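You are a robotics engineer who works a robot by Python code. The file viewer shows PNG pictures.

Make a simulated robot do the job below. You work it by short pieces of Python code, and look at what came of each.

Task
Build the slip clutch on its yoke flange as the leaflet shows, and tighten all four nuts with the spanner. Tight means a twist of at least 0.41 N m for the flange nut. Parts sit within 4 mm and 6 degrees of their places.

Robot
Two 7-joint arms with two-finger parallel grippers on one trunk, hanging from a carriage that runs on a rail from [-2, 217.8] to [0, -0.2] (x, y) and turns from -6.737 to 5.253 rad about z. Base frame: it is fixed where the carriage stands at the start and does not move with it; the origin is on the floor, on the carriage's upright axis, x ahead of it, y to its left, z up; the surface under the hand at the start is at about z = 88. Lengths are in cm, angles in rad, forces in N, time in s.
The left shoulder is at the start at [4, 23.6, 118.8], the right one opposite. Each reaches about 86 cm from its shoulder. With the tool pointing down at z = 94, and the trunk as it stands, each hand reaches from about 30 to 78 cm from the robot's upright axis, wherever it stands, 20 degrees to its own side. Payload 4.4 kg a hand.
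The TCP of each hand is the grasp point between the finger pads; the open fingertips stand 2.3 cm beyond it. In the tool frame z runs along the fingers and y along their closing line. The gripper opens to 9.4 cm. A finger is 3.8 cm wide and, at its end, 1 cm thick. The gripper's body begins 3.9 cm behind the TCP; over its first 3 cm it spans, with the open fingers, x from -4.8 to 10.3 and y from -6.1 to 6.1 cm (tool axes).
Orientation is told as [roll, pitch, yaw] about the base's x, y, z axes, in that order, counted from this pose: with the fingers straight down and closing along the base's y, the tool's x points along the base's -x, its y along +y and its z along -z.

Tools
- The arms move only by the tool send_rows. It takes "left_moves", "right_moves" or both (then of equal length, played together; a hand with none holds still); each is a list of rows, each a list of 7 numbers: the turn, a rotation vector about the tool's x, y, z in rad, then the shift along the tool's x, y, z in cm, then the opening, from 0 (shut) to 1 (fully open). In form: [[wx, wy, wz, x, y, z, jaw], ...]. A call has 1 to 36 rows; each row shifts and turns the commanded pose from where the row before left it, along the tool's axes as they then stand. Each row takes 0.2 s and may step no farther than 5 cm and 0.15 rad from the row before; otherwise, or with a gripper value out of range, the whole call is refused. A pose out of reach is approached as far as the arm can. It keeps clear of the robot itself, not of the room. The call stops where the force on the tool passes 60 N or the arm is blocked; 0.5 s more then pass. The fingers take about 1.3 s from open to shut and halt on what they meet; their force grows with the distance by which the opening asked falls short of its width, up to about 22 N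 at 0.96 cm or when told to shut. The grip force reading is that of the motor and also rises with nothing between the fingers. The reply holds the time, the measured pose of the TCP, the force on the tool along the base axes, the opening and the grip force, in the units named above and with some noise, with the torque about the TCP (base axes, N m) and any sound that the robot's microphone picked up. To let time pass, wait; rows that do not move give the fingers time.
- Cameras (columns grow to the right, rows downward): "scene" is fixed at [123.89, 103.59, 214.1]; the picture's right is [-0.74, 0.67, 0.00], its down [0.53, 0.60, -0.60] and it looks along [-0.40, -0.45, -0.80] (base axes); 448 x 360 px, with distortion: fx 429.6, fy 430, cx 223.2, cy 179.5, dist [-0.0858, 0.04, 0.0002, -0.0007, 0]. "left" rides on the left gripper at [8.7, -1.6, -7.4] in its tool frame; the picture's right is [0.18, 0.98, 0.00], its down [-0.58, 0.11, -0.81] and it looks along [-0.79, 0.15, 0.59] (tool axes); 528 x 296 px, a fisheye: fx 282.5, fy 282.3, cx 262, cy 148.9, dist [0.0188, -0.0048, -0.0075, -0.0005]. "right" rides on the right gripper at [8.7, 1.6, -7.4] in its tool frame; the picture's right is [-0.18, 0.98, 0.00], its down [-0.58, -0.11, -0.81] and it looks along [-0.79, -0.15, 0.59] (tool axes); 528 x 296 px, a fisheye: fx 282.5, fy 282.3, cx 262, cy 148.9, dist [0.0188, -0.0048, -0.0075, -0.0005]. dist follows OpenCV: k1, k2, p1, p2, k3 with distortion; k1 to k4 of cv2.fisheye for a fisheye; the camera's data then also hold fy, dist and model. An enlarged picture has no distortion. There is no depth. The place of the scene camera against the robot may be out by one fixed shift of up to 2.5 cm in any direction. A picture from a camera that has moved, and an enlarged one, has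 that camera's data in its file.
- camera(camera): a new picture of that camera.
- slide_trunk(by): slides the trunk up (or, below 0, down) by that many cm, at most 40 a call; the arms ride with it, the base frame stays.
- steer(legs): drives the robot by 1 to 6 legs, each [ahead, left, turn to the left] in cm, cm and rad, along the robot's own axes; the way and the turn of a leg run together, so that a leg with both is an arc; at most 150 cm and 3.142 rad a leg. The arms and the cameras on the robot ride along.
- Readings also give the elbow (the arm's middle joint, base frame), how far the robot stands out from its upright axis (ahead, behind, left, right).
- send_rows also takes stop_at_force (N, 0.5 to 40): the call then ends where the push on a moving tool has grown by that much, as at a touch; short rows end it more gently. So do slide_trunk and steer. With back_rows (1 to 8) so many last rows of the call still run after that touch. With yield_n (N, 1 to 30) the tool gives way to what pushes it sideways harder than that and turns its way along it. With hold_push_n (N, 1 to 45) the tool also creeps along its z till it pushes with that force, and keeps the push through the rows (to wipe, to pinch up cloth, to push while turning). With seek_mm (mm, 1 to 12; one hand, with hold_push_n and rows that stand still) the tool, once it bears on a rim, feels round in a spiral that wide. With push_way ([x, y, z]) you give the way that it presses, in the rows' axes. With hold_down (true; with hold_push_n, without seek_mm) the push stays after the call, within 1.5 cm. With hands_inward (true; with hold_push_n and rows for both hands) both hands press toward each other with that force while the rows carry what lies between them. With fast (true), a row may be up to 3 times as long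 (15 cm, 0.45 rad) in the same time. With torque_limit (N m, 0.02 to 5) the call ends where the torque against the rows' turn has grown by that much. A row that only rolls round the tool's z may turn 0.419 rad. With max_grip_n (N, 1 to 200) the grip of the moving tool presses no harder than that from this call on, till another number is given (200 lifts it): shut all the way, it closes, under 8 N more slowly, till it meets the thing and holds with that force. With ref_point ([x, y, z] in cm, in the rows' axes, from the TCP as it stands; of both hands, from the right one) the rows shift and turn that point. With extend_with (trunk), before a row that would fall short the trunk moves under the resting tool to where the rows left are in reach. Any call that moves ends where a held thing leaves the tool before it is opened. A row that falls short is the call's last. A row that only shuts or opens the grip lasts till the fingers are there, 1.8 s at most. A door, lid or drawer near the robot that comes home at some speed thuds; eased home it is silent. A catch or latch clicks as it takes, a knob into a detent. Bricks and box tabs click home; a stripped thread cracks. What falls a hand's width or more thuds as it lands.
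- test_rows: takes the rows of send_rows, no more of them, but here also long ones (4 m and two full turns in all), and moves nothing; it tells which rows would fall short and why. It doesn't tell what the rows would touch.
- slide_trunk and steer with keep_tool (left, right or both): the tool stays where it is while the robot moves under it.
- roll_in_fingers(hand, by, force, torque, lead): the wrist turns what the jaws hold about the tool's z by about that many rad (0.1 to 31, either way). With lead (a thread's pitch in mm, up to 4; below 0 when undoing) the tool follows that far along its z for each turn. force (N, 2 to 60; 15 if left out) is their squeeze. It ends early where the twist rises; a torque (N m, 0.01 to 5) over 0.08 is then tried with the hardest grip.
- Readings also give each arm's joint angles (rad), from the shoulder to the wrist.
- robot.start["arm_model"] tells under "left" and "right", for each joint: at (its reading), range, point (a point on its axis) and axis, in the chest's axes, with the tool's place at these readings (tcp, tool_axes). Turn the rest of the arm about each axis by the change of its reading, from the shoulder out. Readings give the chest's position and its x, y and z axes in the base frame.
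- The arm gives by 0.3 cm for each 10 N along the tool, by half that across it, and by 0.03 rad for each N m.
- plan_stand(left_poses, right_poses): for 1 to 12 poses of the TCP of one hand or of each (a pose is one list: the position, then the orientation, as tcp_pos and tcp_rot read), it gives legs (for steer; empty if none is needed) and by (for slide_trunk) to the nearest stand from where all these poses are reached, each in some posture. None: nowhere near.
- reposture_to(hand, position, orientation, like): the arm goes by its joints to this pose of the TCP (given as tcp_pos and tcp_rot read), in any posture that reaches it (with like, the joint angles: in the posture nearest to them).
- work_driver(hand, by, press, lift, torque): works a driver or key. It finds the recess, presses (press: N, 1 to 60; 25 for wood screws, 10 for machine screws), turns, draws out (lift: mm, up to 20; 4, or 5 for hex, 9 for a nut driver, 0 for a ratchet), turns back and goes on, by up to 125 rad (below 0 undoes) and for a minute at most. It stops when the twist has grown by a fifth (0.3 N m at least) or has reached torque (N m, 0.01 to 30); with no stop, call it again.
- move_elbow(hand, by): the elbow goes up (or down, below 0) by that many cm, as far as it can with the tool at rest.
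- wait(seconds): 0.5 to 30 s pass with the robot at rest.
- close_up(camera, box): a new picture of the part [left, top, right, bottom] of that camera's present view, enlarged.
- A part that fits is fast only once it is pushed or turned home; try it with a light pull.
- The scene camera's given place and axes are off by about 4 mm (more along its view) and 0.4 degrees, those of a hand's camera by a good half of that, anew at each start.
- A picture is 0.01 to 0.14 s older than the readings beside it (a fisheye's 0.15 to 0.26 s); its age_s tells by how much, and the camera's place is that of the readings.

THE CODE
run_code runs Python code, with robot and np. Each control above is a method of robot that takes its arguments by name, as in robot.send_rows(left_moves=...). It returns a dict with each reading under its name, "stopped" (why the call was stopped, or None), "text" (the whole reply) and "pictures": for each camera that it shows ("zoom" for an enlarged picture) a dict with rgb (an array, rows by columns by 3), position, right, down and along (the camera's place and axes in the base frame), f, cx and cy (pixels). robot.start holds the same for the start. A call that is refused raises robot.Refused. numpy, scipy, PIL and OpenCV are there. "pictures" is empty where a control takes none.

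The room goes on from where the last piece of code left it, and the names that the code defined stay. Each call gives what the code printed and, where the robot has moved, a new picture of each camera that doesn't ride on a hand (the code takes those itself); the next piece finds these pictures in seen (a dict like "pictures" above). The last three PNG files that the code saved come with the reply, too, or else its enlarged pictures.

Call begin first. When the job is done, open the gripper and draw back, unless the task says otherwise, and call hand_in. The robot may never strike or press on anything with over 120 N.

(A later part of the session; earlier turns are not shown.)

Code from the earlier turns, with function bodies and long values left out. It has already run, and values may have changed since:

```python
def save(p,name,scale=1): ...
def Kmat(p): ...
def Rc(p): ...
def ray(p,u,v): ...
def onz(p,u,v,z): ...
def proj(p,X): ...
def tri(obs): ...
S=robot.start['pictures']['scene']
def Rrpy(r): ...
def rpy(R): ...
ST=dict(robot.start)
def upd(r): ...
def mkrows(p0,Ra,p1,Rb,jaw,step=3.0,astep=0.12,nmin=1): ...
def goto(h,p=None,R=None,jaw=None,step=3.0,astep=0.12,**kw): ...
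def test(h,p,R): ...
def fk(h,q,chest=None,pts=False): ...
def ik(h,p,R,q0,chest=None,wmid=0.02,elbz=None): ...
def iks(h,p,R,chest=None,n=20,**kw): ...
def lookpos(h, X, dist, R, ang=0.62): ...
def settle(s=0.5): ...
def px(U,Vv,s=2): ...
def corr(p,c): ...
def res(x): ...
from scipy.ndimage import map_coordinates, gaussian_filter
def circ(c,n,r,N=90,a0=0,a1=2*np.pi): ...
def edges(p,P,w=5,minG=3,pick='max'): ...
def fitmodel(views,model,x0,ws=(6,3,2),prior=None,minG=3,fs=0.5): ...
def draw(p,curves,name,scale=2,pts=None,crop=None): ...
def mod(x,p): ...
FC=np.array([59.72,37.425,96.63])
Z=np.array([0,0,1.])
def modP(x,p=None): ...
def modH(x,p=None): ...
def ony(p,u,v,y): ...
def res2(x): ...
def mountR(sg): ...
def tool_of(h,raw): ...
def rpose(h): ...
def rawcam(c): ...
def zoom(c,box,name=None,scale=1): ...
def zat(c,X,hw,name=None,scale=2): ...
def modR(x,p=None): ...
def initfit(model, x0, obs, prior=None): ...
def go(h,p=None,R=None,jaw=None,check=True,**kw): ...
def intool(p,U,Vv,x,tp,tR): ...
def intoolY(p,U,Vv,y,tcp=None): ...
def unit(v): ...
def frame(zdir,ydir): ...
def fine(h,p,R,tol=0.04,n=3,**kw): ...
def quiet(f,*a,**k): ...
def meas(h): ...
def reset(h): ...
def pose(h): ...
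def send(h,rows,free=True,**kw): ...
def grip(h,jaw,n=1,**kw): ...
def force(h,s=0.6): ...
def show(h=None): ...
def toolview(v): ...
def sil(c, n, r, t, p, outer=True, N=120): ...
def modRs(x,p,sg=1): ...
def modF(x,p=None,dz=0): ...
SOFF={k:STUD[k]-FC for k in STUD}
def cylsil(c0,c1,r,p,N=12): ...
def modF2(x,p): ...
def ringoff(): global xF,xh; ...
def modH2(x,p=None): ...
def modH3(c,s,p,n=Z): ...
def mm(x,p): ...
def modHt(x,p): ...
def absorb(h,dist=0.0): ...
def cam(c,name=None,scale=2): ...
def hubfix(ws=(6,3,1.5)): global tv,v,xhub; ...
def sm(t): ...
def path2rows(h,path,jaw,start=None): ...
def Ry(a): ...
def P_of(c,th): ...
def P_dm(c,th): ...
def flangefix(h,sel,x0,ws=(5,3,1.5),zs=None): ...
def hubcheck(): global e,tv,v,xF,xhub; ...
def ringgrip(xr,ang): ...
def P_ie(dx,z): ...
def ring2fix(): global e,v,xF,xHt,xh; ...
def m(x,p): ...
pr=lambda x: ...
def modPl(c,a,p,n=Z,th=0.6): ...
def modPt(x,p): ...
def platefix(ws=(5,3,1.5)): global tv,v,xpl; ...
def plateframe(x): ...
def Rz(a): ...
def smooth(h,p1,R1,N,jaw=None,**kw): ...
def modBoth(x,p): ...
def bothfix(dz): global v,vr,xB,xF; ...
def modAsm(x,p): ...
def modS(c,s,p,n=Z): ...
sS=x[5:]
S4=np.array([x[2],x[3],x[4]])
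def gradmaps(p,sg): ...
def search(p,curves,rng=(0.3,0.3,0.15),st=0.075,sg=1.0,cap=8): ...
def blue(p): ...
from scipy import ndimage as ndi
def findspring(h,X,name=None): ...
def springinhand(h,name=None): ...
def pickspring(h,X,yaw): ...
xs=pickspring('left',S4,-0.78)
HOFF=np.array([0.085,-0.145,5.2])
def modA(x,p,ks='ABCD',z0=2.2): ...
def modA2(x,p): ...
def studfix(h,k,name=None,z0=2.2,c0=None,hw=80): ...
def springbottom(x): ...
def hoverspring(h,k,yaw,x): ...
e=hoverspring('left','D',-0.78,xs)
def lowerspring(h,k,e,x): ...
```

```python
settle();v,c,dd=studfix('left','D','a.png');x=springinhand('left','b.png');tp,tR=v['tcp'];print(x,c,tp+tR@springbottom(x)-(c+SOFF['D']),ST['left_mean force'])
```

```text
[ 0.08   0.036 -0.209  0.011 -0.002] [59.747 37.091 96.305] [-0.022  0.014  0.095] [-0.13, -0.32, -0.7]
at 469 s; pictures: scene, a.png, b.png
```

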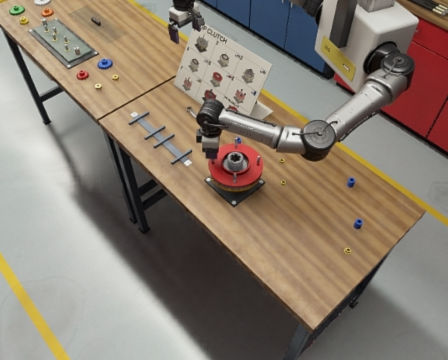

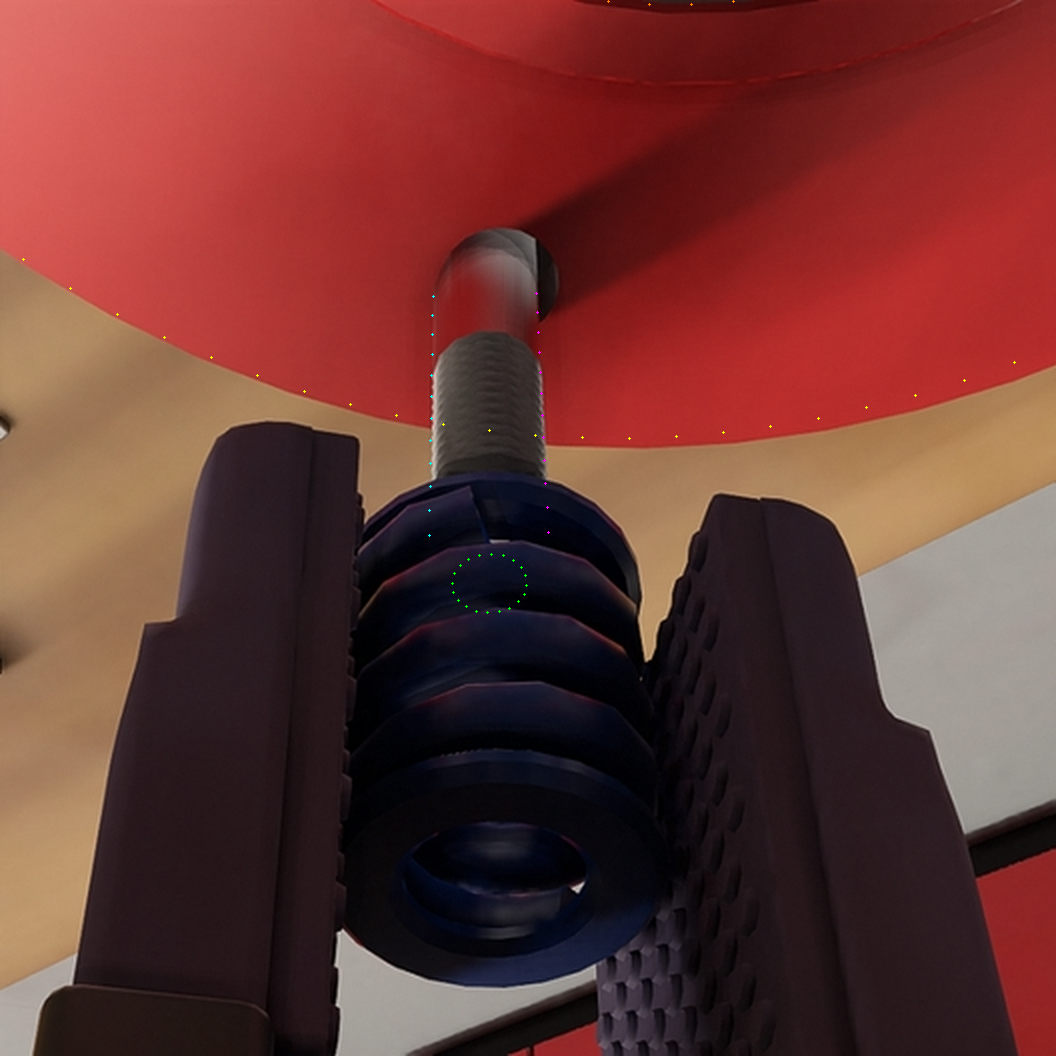

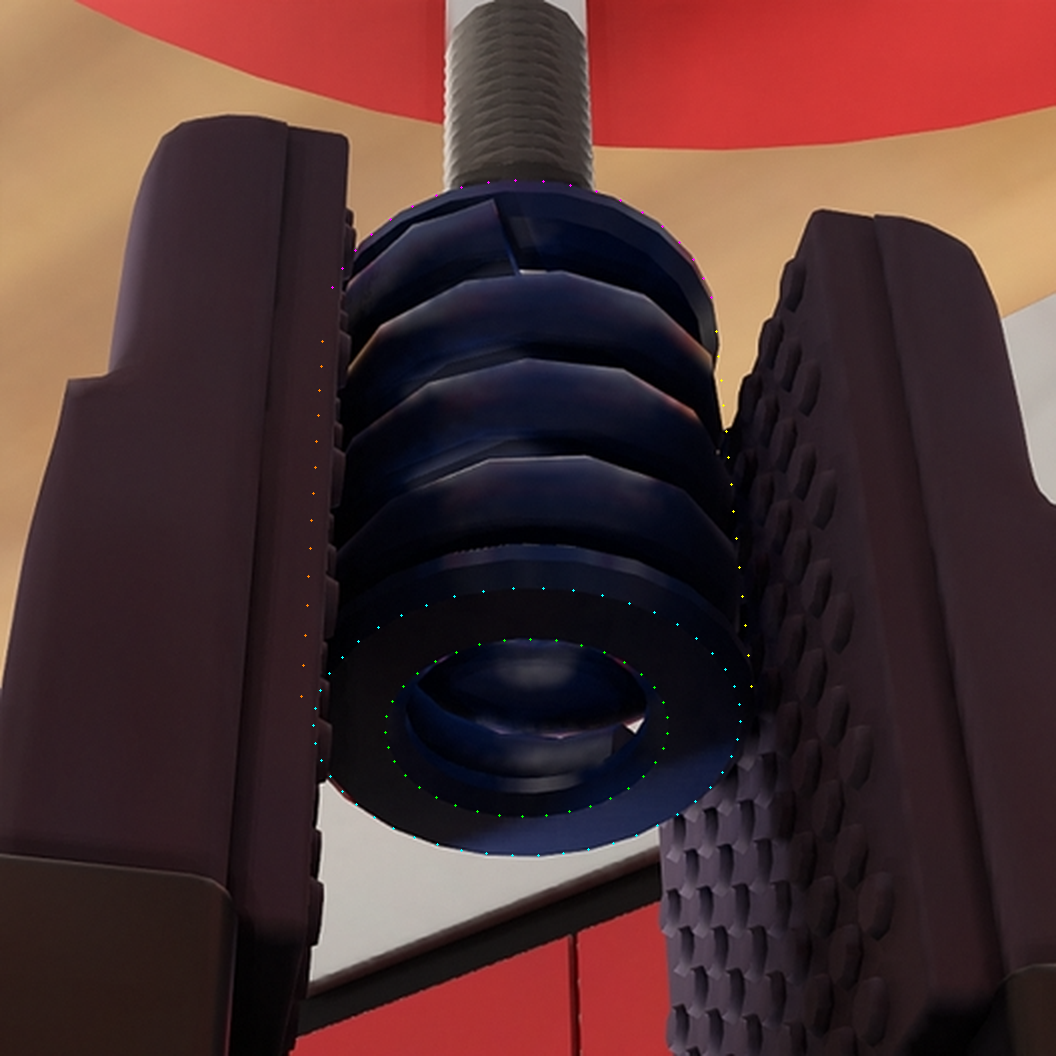

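```python
def mforce(h,s=0.6):
    settle(s);return np.array(ST[h+'_mean force'])
def feelin(h,total,step=0.15,fmax=9,f0=np.array([0,0,-0.6]),verbose=True):
    done=0
    while done<total-1e-6:
        p,R=pose(h);goto(h,p+[0,0,-step],free=False);done+=step;F=mforce(h)-f0
        if verbose: print(round(done,2),F)
        for i in range(3):
            fl=np.hypot(F[0],F[1])
            if fl<1.5: break
            d=F[:2]/fl*min(0.15,0.06+0.02*fl);p,R=pose(h);goto(h,p+[d[0],d[1],0],free=False);F=mforce(h)-f0
            if verbose: print('   side',d,F)
        if F[2]>fmax: return False
    return True
print(feelin('left',0.9))
```

```text
0.15 [-1.03  1.54  0.41]
   side [-0.054  0.081] [-0.03  0.15  0.18]
0.3 [ 0.02 -0.16 -0.34]
0.45 [0.15 0.05 0.31]
0.6 [-0.24 -0.06 -0.14]
0.75 [-0.21 -0.04 -0.1 ]
0.9 [-0.06 -0.3   0.02]
True
at 477 s; pictures: scene
```

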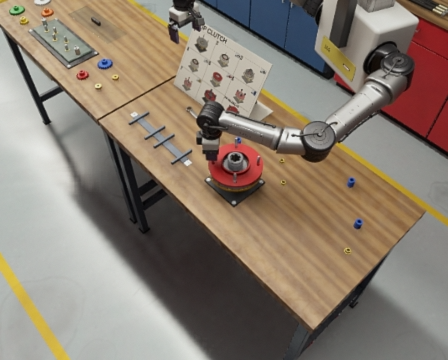

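```python
def finishspring(h,k,x):
    for i in range(6):
        zb=(meas(h)[0]+pose(h)[1]@springbottom(x))[2]
        if zb<98.95: break
        p,R=pose(h);r=goto(h,p+[0,0,98.8-zb],step=0.3,stop_at_force=4,free=False)
        if r['stopped']:
            print('at',zb,(meas(h)[0]+pose(h)[1]@springbottom(x))[2])
            if not feelin(h,0.3): return False
    p,R=pose(h);r=goto(h,p+[0,0,-0.6],step=0.1,stop_at_force=3.5,free=False);settle();zb=(meas(h)[0]+R@springbottom(x))[2];print('bottom z',zb,ST[h+'_mean force'])
    if zb>98.9: return False
    grip(h,0.36);settle();reset(h);p,R=pose(h);goto(h,p+[0,0,4.5],step=1.0);goto(h,p+[0,0,8],step=2,jaw=0.5);settle()
    zat(h,FC+SOFF[k]-[0,0,1.2],60,'c.png');return True
print(finishspring('left','D',xs))
```

```text
STOPPED: stopped in row 3 (left hand): the force on the tool changed by as much as was asked; the commanded pose now lies on the row's line, as far along as the tool got
bottom z 98.6505407401725 [-2.98, 1.69, 1.94]
True
at 485 s; pictures: scene, c.png
```

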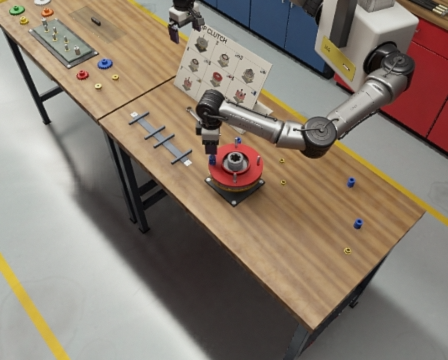

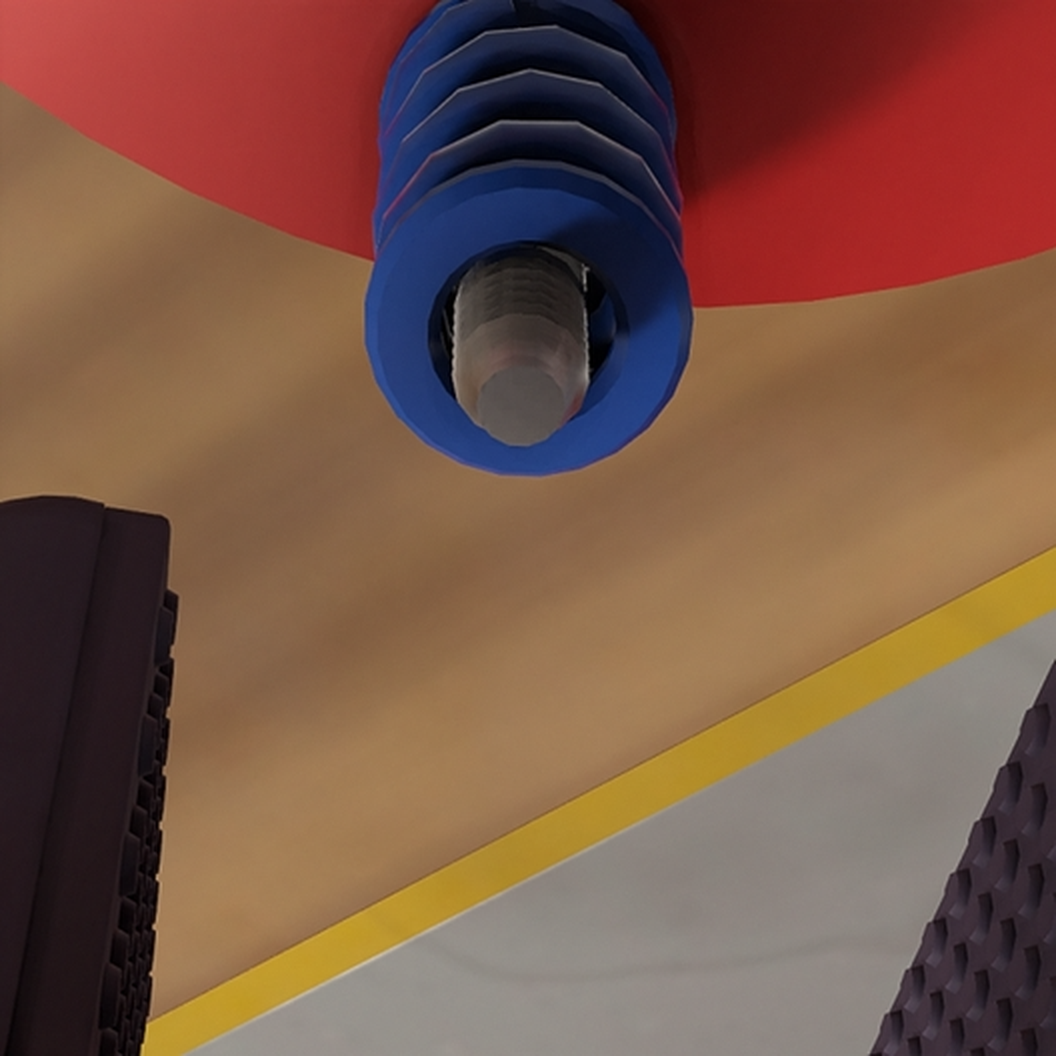

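```python
SP={k:onz(S,*uv,89.5)+[0.7,0,0] for k,uv in dict(s1=(238.5,143.5),s2=(351,183),s3=(358.5,224.5)).items()};print(SP)
X=SP['s3'];go('left',[X[0],X[1],110],[0,0,-0.78],step=4.5);settle();absorb('left',50);print(test('left',[X[0],X[1],91],[0,0,-0.78]))
xs=pickspring('left',X,-0.78);show('left')
```

```text
{'s1': array([46.209, 25.038, 89.5  ]), 's2': array([28.73 , 66.204, 89.5  ]), 's3': array([40.778, 78.862, 89.5  ])}
every row is in reach
spring [41.395 79.241 91.228] [ 0.602  0.434 -5.276]
w 2.42 22.3 [-0.01, 0.2, -0.06]
in hand [0.067 0.044 0.088 0.007 0.001]
left pos [41.64 79.35 95.07] cmd [41.5  79.28 95.17] rot [-0.001 -0.002 -0.78 ] F [0.5, -0.3, -0.1] T [0.05, -0.01, 0.0] w 2.41 gf 22.4 
    q [0.892, 1.745, -1.447, 2.143, 1.354, -1.052, -0.016] elb [19.09, 96.52, 128.24] t 496.6 chestz 125.69
at 497 s; pictures: scene, a.png, b.png
```

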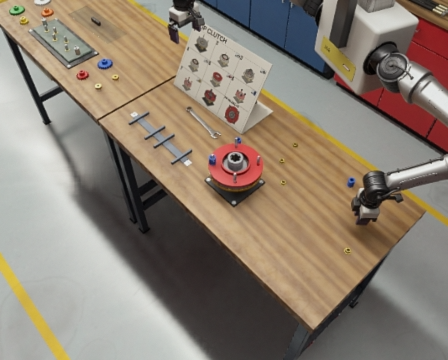

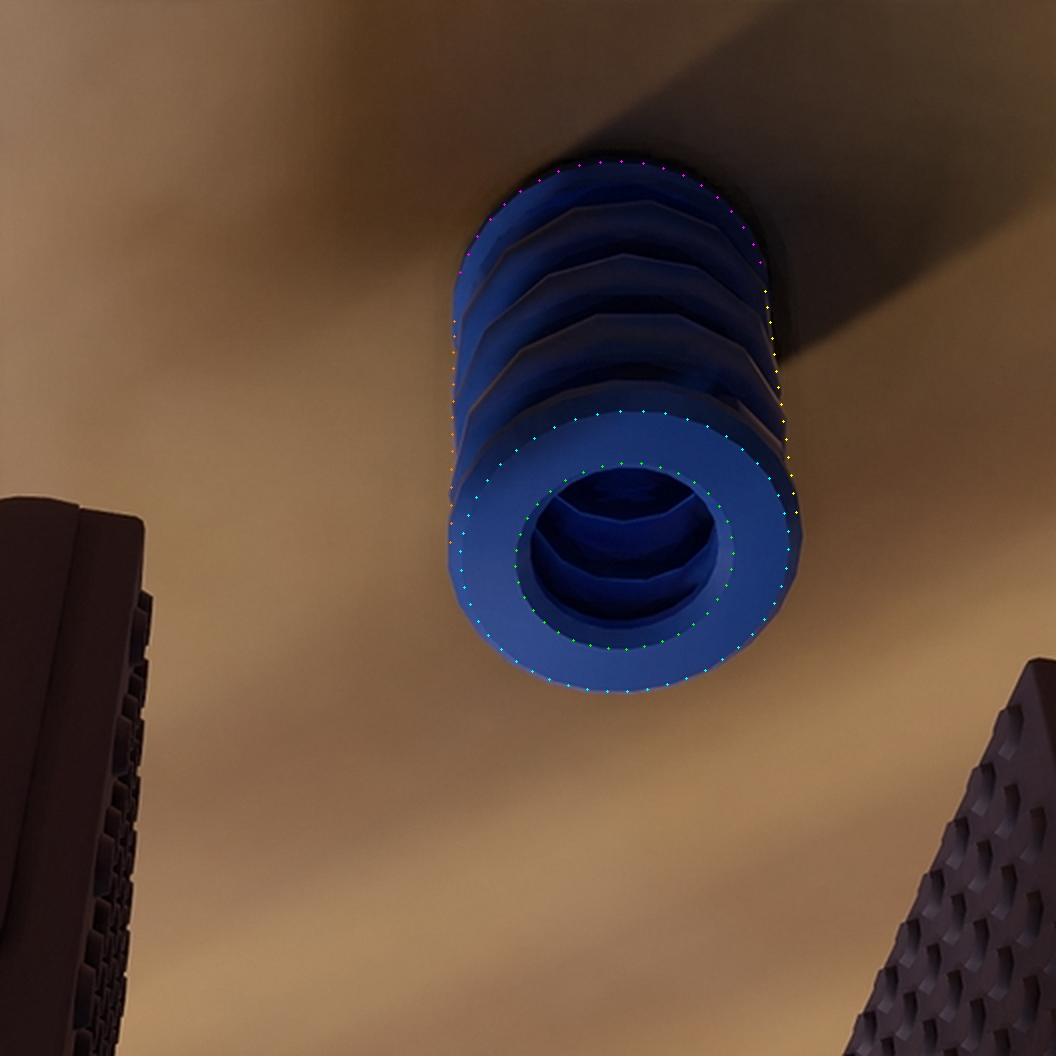

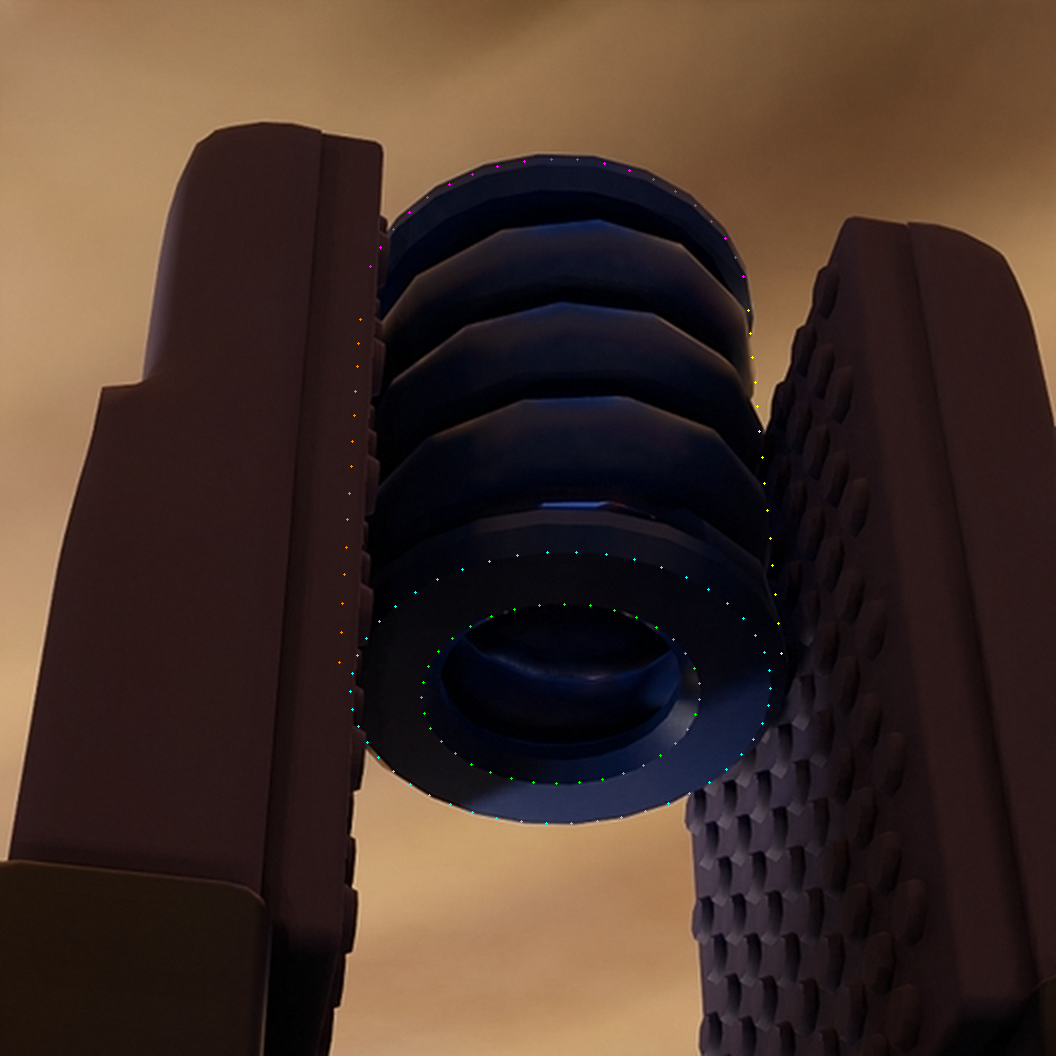

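```python
def placespring(h,k,yaw,x):
    e=hoverspring(h,k,yaw,x)
    if np.hypot(e[0],e[1])>0.7 or abs(e[2]-1.9)>0.6: print('odd fix');return False
    p,R=pose(h);b=R@np.array([0.08,0,0]);goto(h,p+[-e[0]+b[0],-e[1]+b[1],0.45-e[2]],step=0.8,free=False)
    p,R=pose(h);r=goto(h,p+[0,0,-1.3],step=0.15,stop_at_force=3.5,free=False)
    if r['stopped'] and not feelin(h,0.9): return False
    return finishspring(h,k,x)
print(placespring('left','C',-2.356,xs));show('left')
```

```text
(pose off by [ 0.121 -0.466  0.035] [ 0.132 -0.456  0.005] )
  (pose off by [-0.093  0.67  -0.038] [-0.141  0.653 -0.051] )
flange [59.82  37.384 96.658] [ 0.002 -0.001  0.   ] bottom - tip [ 0.037 -0.134  1.893]
STOPPED: stopped in row 6 (left hand): the force on the tool changed by as much as was asked; the commanded pose now lies on the row's line, as far along as the tool got
bottom z 98.61524164407847 [0.05, 0.49, 0.06]
True
left pos [ 65.12  42.8  109.66] cmd [ 65.1   42.83 109.76] rot [ 0.002  0.    -2.353] F [-0.2, 0.3, -0.6] T [0.0, 0.0, -0.04] w 4.71 gf 0.1 
    q [1.347, 0.616, -1.196, 1.421, 1.349, -1.78, -1.306] elb [46.78, 68.73, 119.93] t 515.5 chestz 125.84
at 516 s; pictures: scene, a.png, c.png
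```

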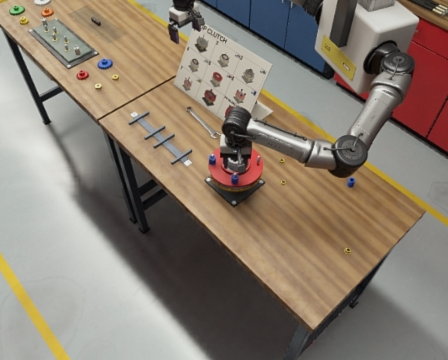

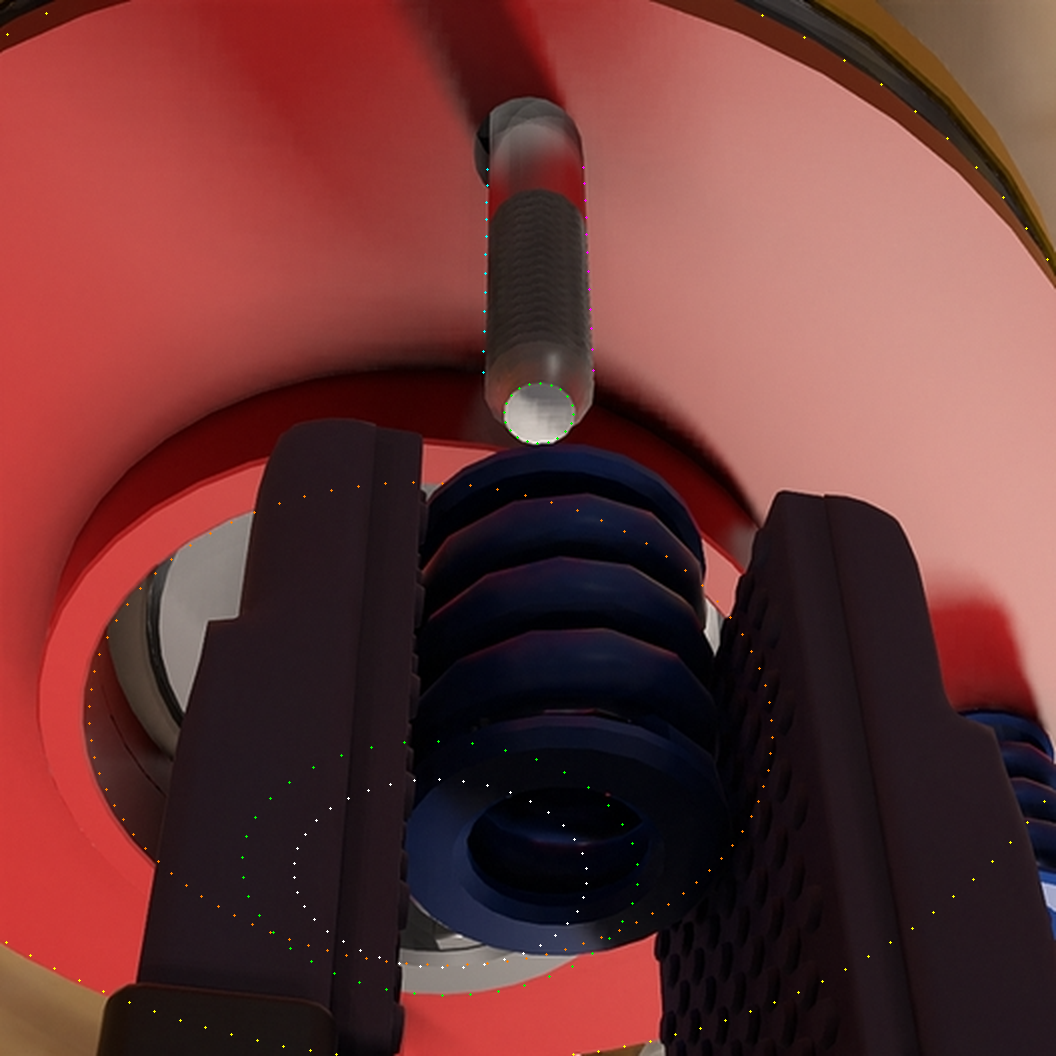

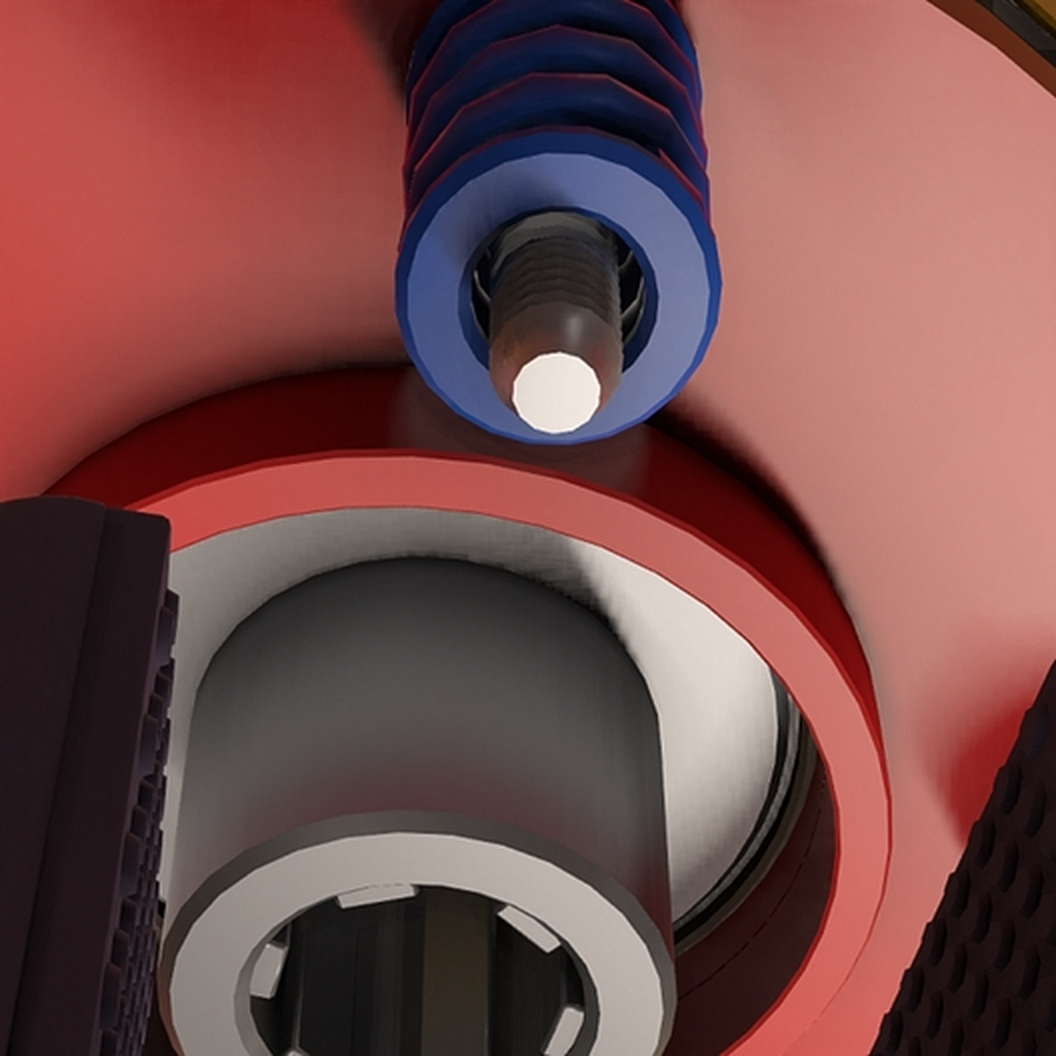

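```python
X=SP['s1']+[0.4,0.2,0];go('left',[X[0],X[1],110],[0,0,-0.78],step=3);settle();absorb('left',30);print(test('left',[X[0],X[1],91],[0,0,-0.78]));show('left')
xs=pickspring('left',X,-0.78);show('left')
```

```text
(pose off by [-0.311 -0.059  0.254] [-0.309 -0.137  0.213] )
every row is in reach
left pos [ 46.3  25.1 110.2] cmd [ 46.3   25.11 110.2 ] rot [ 0.001  0.003 -0.786] F [0.2, -0.4, 0.4] T [0.02, 0.02, 0.0] w 4.71 gf 0.1 
    q [1.447, 0.311, -1.379, 1.738, 1.482, -1.744, 0.923] elb [47.71, 57.37, 121.21] t 519.8 chestz 125.09 
spring [46.56  24.739 91.189] [-0.107 -0.605 -5.343]
w 2.41 22.1 [0.0, -0.17, 0.06]
in hand [0.027 0.056 0.004 0.001 0.001]
left pos [46.53 24.68 94.86] cmd [46.52 24.7  95.07] rot [ 0.002 -0.004 -0.779] F [0.2, -1.1, 0.5] T [0.0, 0.01, 0.0] w 2.42 gf 22.1 
    q [1.236, 0.297, -1.532, 1.641, 1.244, -1.531, 0.866] elb [45.84, 57.28, 113.43] t 528.1 chestz 125.27
at 528 s; pictures: scene, a.png, b.png
```

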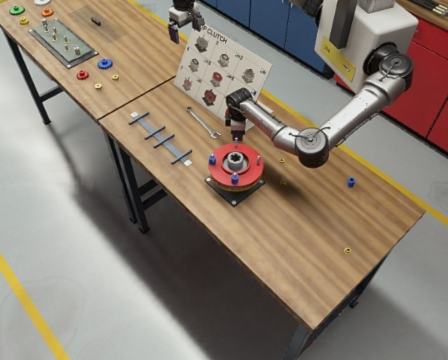

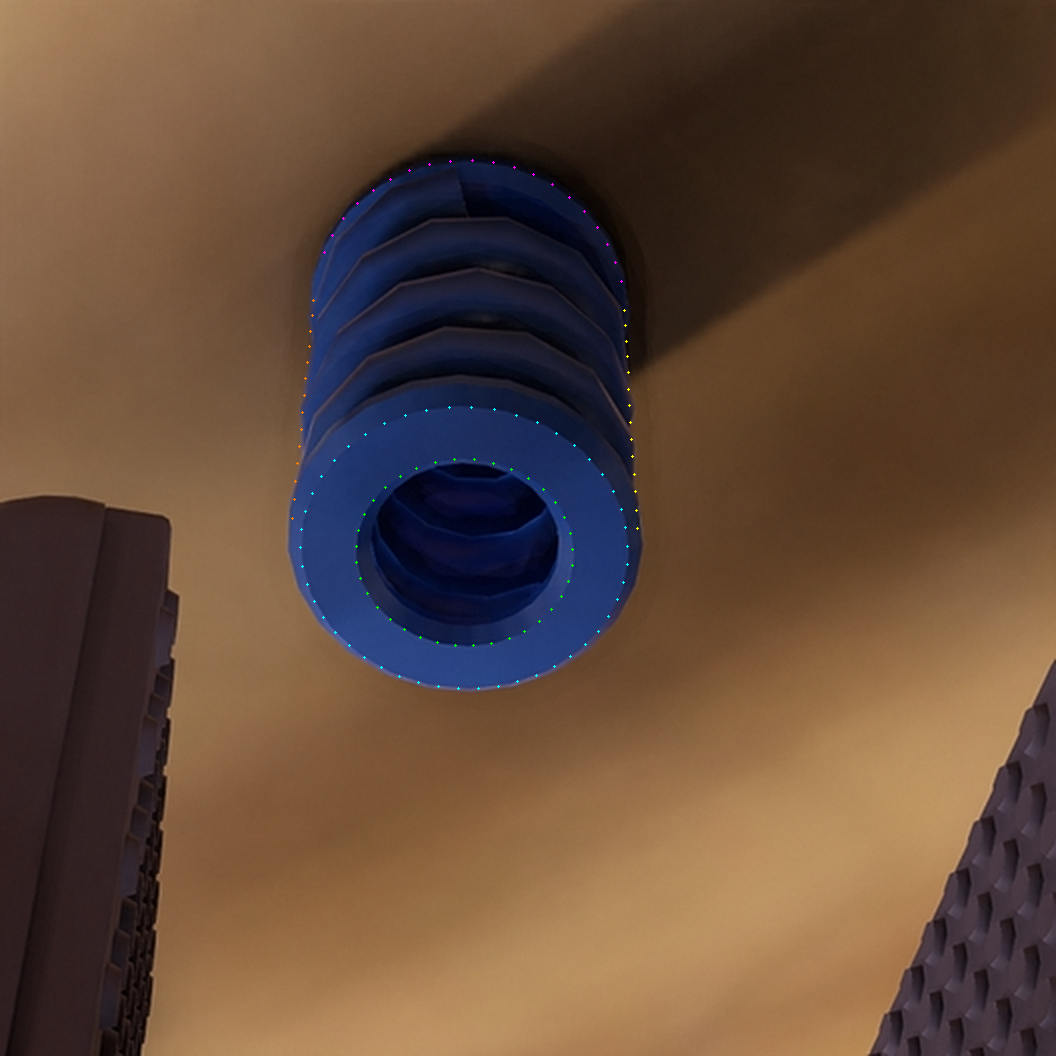

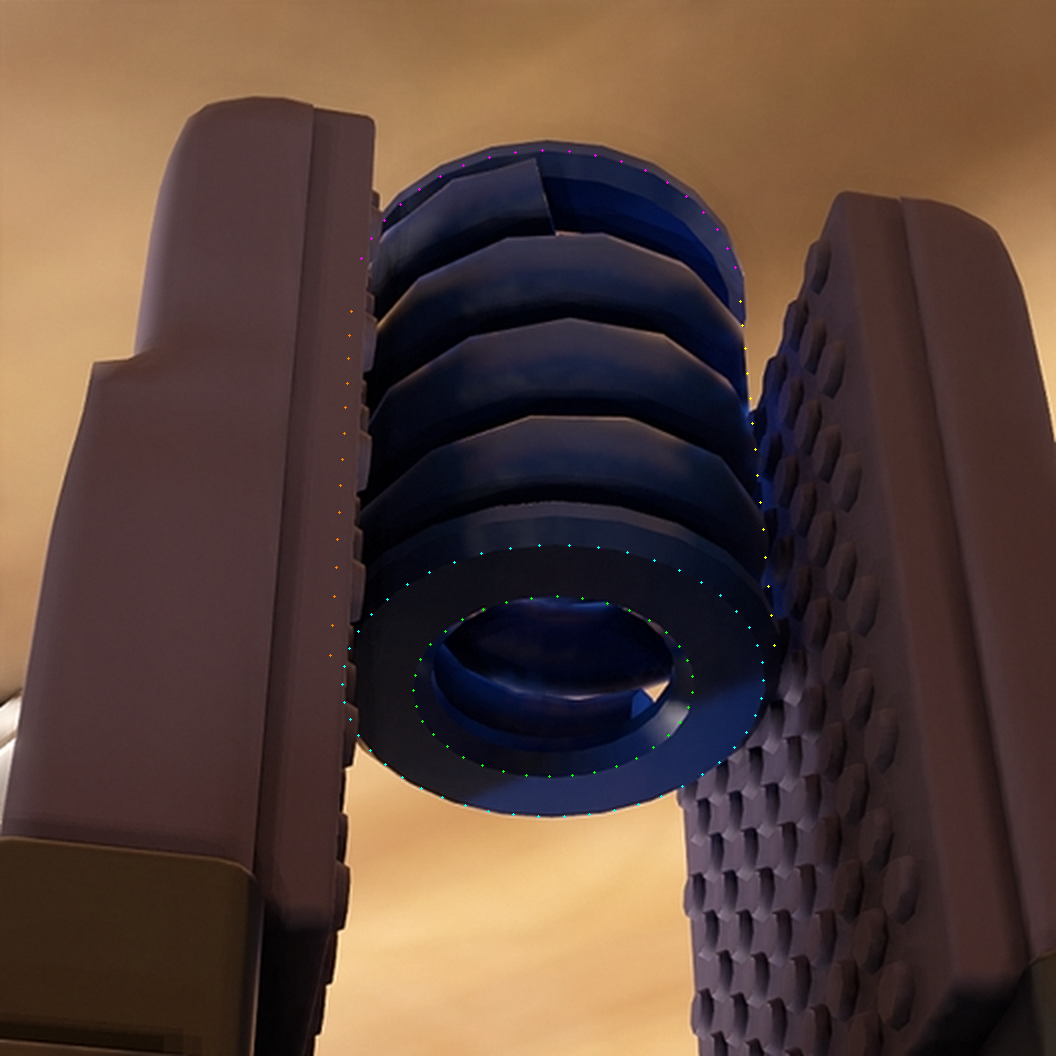

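```python
print(placespring('left','A',-2.356,xs));show('left')
X=SP['s2']+[0.6,0.4,0];print(X,test('left',[X[0],X[1],108],[0,0,-1.5]))
```

```text
flange [59.516 37.156 96.395] [-0.001 -0.001  0.   ] bottom - tip [0.213 0.286 2.125]
STOPPED: stopped in row 5 (left hand): the force on the tool changed by as much as was asked; the commanded pose now lies on the row's line, as far along as the tool got
bottom z 98.61630306703456 [0.27, -0.15, 0.32]
True
left pos [ 54.12  31.78 109.73] cmd [ 54.13  31.73 109.73] rot [-0.    -0.001 -2.357] F [-0.5, -0.6, 0.2] T [0.03, -0.03, 0.0] w 4.7 gf 0.1 
    q [1.468, 0.478, -1.403, 1.66, 1.491, -1.696, -0.887] elb [47.98, 63.78, 122.05] t 546.2 chestz 125.16 
[29.33  66.604 89.5  ] left hand would fall short: row 6, 7, 8, 9 (row 6: joint 4 at its end (1 is at the shoulder); short by 0.8 cm and 0.017 rad; the last pose is in reach with the trunk moved by 20.0 cm; with extend_with the robot looks for a place from which the rows are in reach)
at 546 s; pictures: scene, a.png, c.png
```

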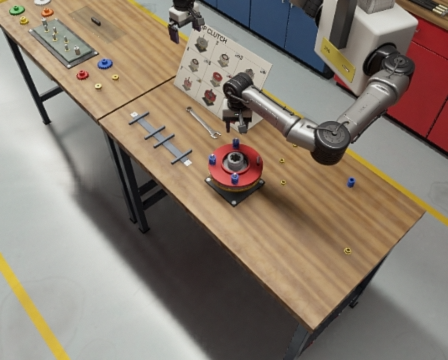

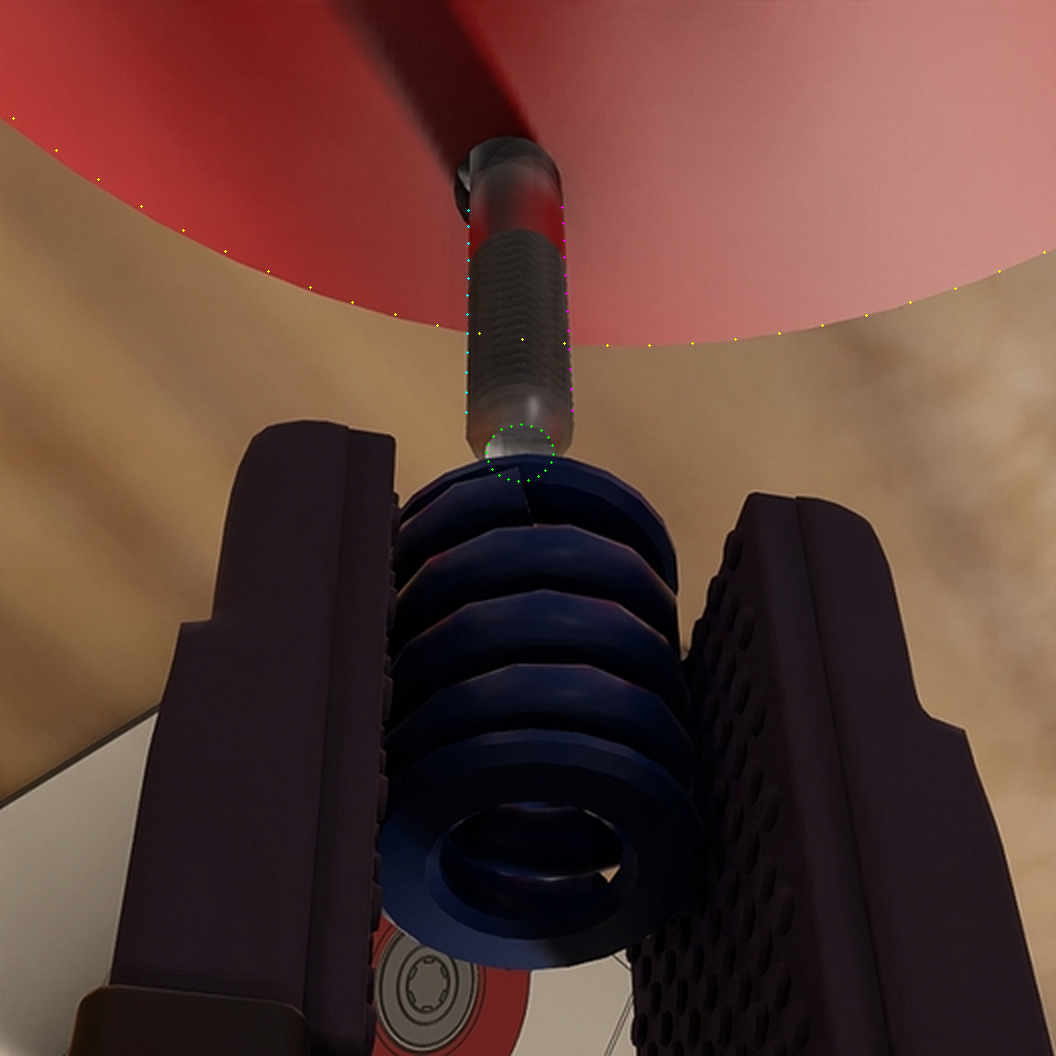

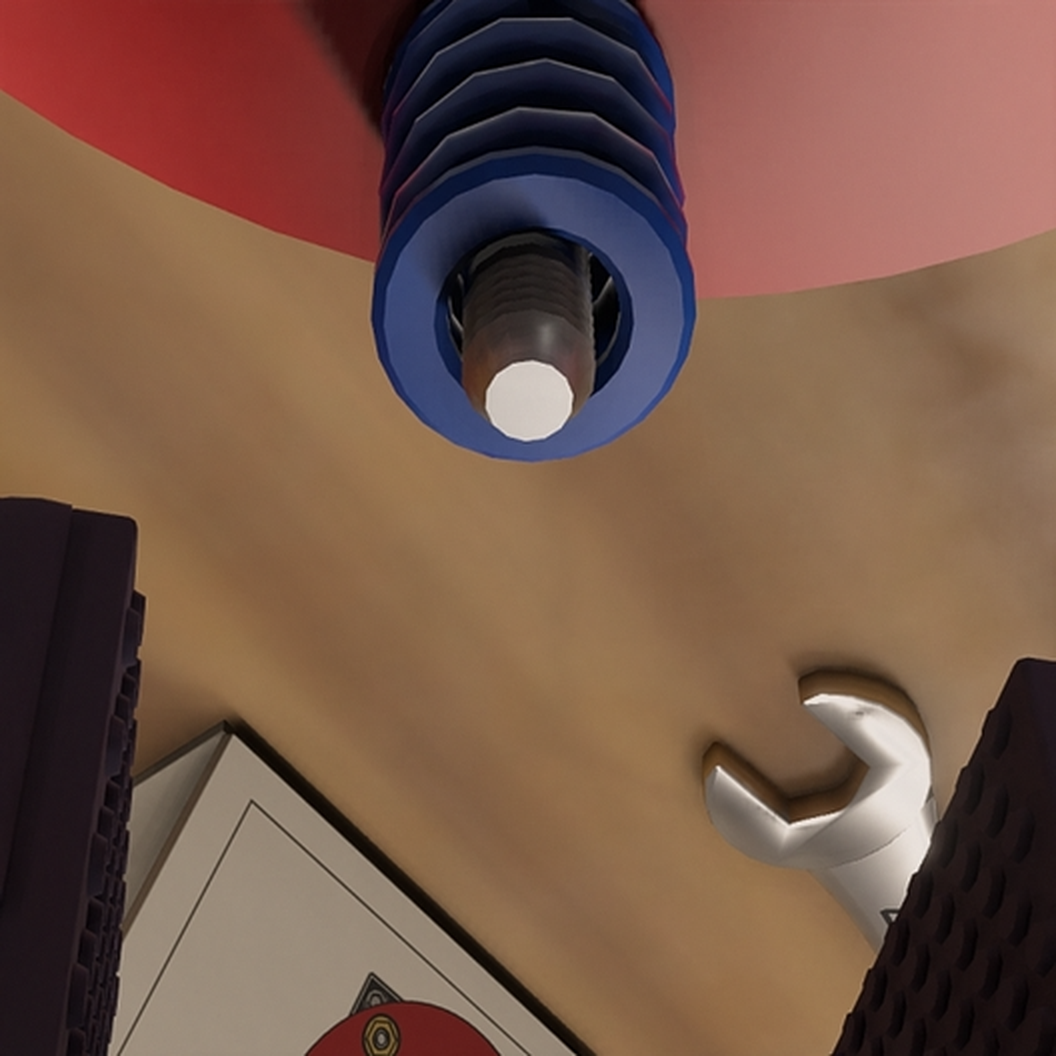

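```python
p,R=pose('left');goto('left',[52,34,114],[0,0,-1.8])
upd(robot.steer(legs=[[0,0,0.3],[0,30,0]]));reset('left');reset('right');show();print(ST['robot x, y, heading'])
go('left',[X[0],X[1],104],[0,0,-1.5],step=3);settle();absorb('left',30);print(test('left',[X[0],X[1],91],[0,0,-1.5]))
xs=pickspring('left',X,-1.5);show('left')
```

```text
left pos [ 50.71  81.11 113.7 ] cmd [ 50.71  81.11 113.7 ] rot [-0.001 -0.001 -1.488] F [0.6, 0.4, 0.4] T [-0.01, -0.01, -0.02] w 4.7 gf 0.0 
    q [1.511, 0.538, -1.36, 1.77, 1.557, -1.756, -0.279] elb [36.63, 109.52, 124.06] t 551.1 chestz 125.34 
right pos [ 57.2  44.1 125.9] cmd [ 57.2  44.1 125.9] rot [ 0.005 -0.001 -1.187] F [0.2, 0.7, -0.1] T [0.01, 0.04, -0.04] w 9.38 gf 0.1 
    q [2.035, 0.707, -1.829, 1.471, -1.232, 1.653, -1.21] elb [31.55, 24.32, 137.93] t 551.1 chestz 125.34 
[-0.73, 69.14, 0.014]
every row is in reach
  (pose off by [ 0.334 -0.162 -0.04 ] [ 0.336 -0.137 -0.02 ] )
spring [29.125 67.239 91.063] [-0.57   0.807 -5.369]
w 2.33 22.0 [-0.1, -0.06, -0.12]
in hand [-0.214  0.044  0.193  0.019 -0.001]
left pos [28.77 67.44 95.17] cmd [28.92 67.37 95.17] rot [-0.003  0.001 -1.502] F [-0.4, 0.2, -0.3] T [0.0, 0.02, 0.01] w 2.33 gf 21.8 
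    q [1.197, 0.234, -1.684, 2.161, 1.164, -1.611, 0.424] elb [37.4, 98.9, 111.3] t 562.0 chestz 125.38
at 562 s; pictures: scene, a.png, b.png
```

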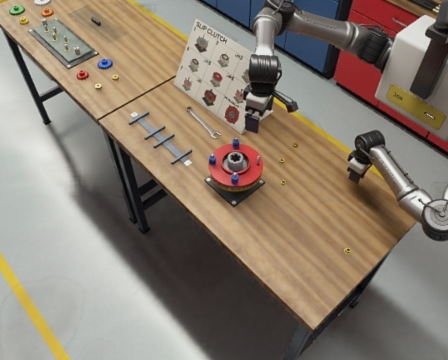

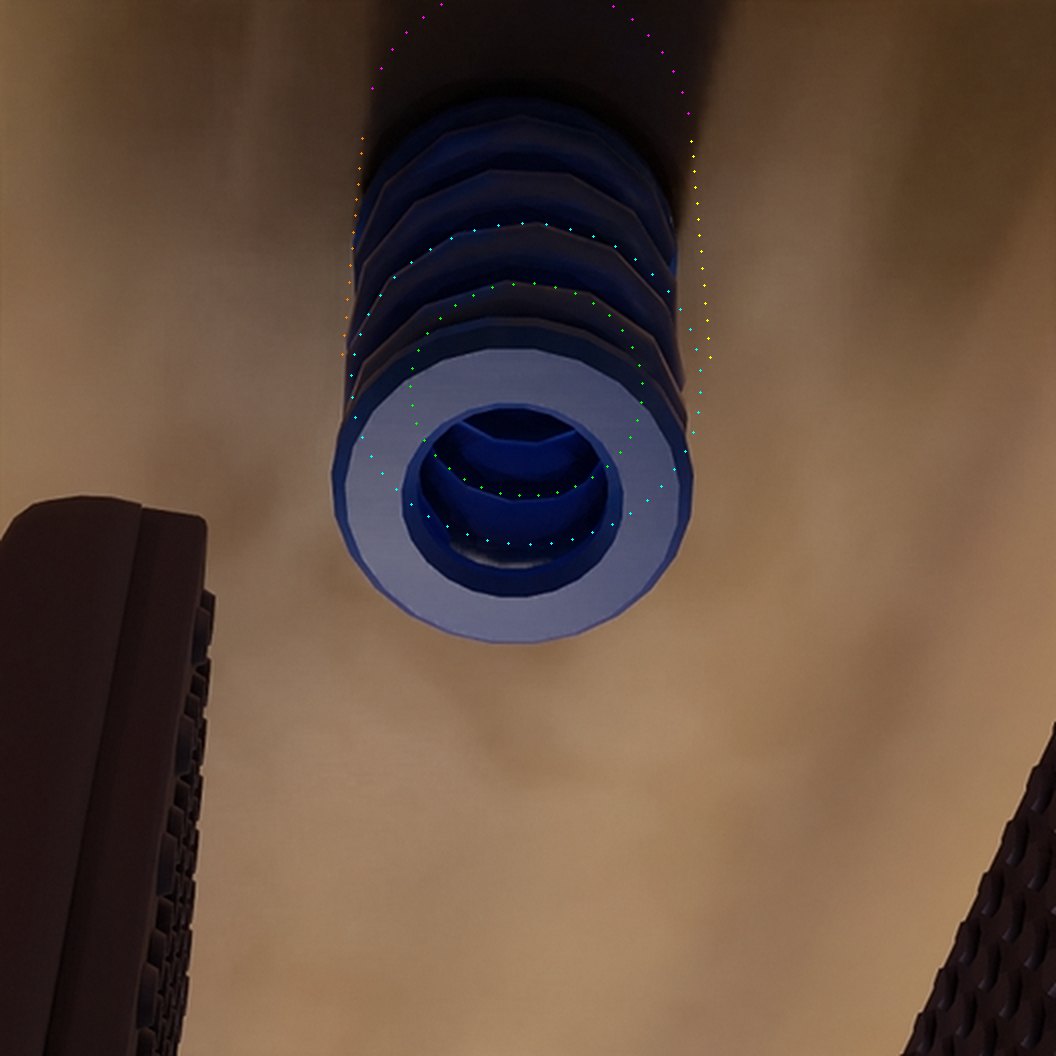

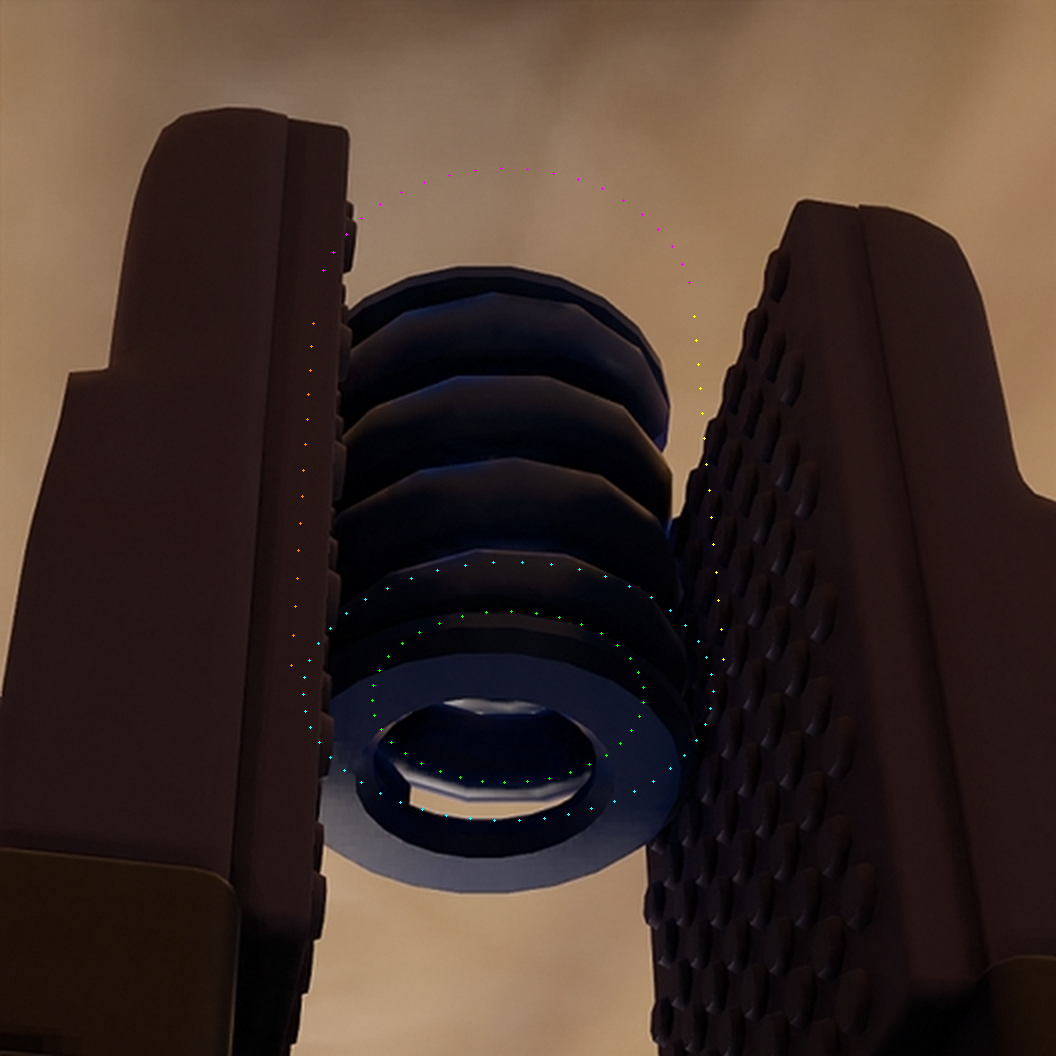

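```python
tp,tR=pose('left');v=zat('left',tp+tR@np.array([0,0,1.2]),65);tv=toolview(v)
mS=lambda x,p:modS(x[:3],sS,p,-unit([x[3],x[4],1]))
best=None
for x0_ in np.arange(-1.4,-0.5,0.3):
    c=np.array([x0_,0.03,0.1]);c=c+search(tv,modS(c,sS,tv,-Z)[:3],(0.16,0.12,0.32),0.04,1.5)
    x=quiet(fitmodel,[tv],lambda x,p:mS(x,p)[:3],[*c,0,0],ws=(5,3),minG=1,prior=lambda x:[x[3]*100,x[4]*300]);sc=sum(len(edges(tv,P,1.0,1.0)) for P in mS(x,tv)[:3]);print(x,sc)
    if best is None or sc>best[0]:best=(sc,x)
xs=best[1];draw(tv,mS(xs,tv),'b.png');
```

```text
[-1.098  0.099  0.318 -0.016  0.005] 55
[-0.841  0.032  0.111  0.01   0.002] 67
[-0.845  0.033  0.114  0.01   0.002] 66
at 562 s; pictures: b.png
```

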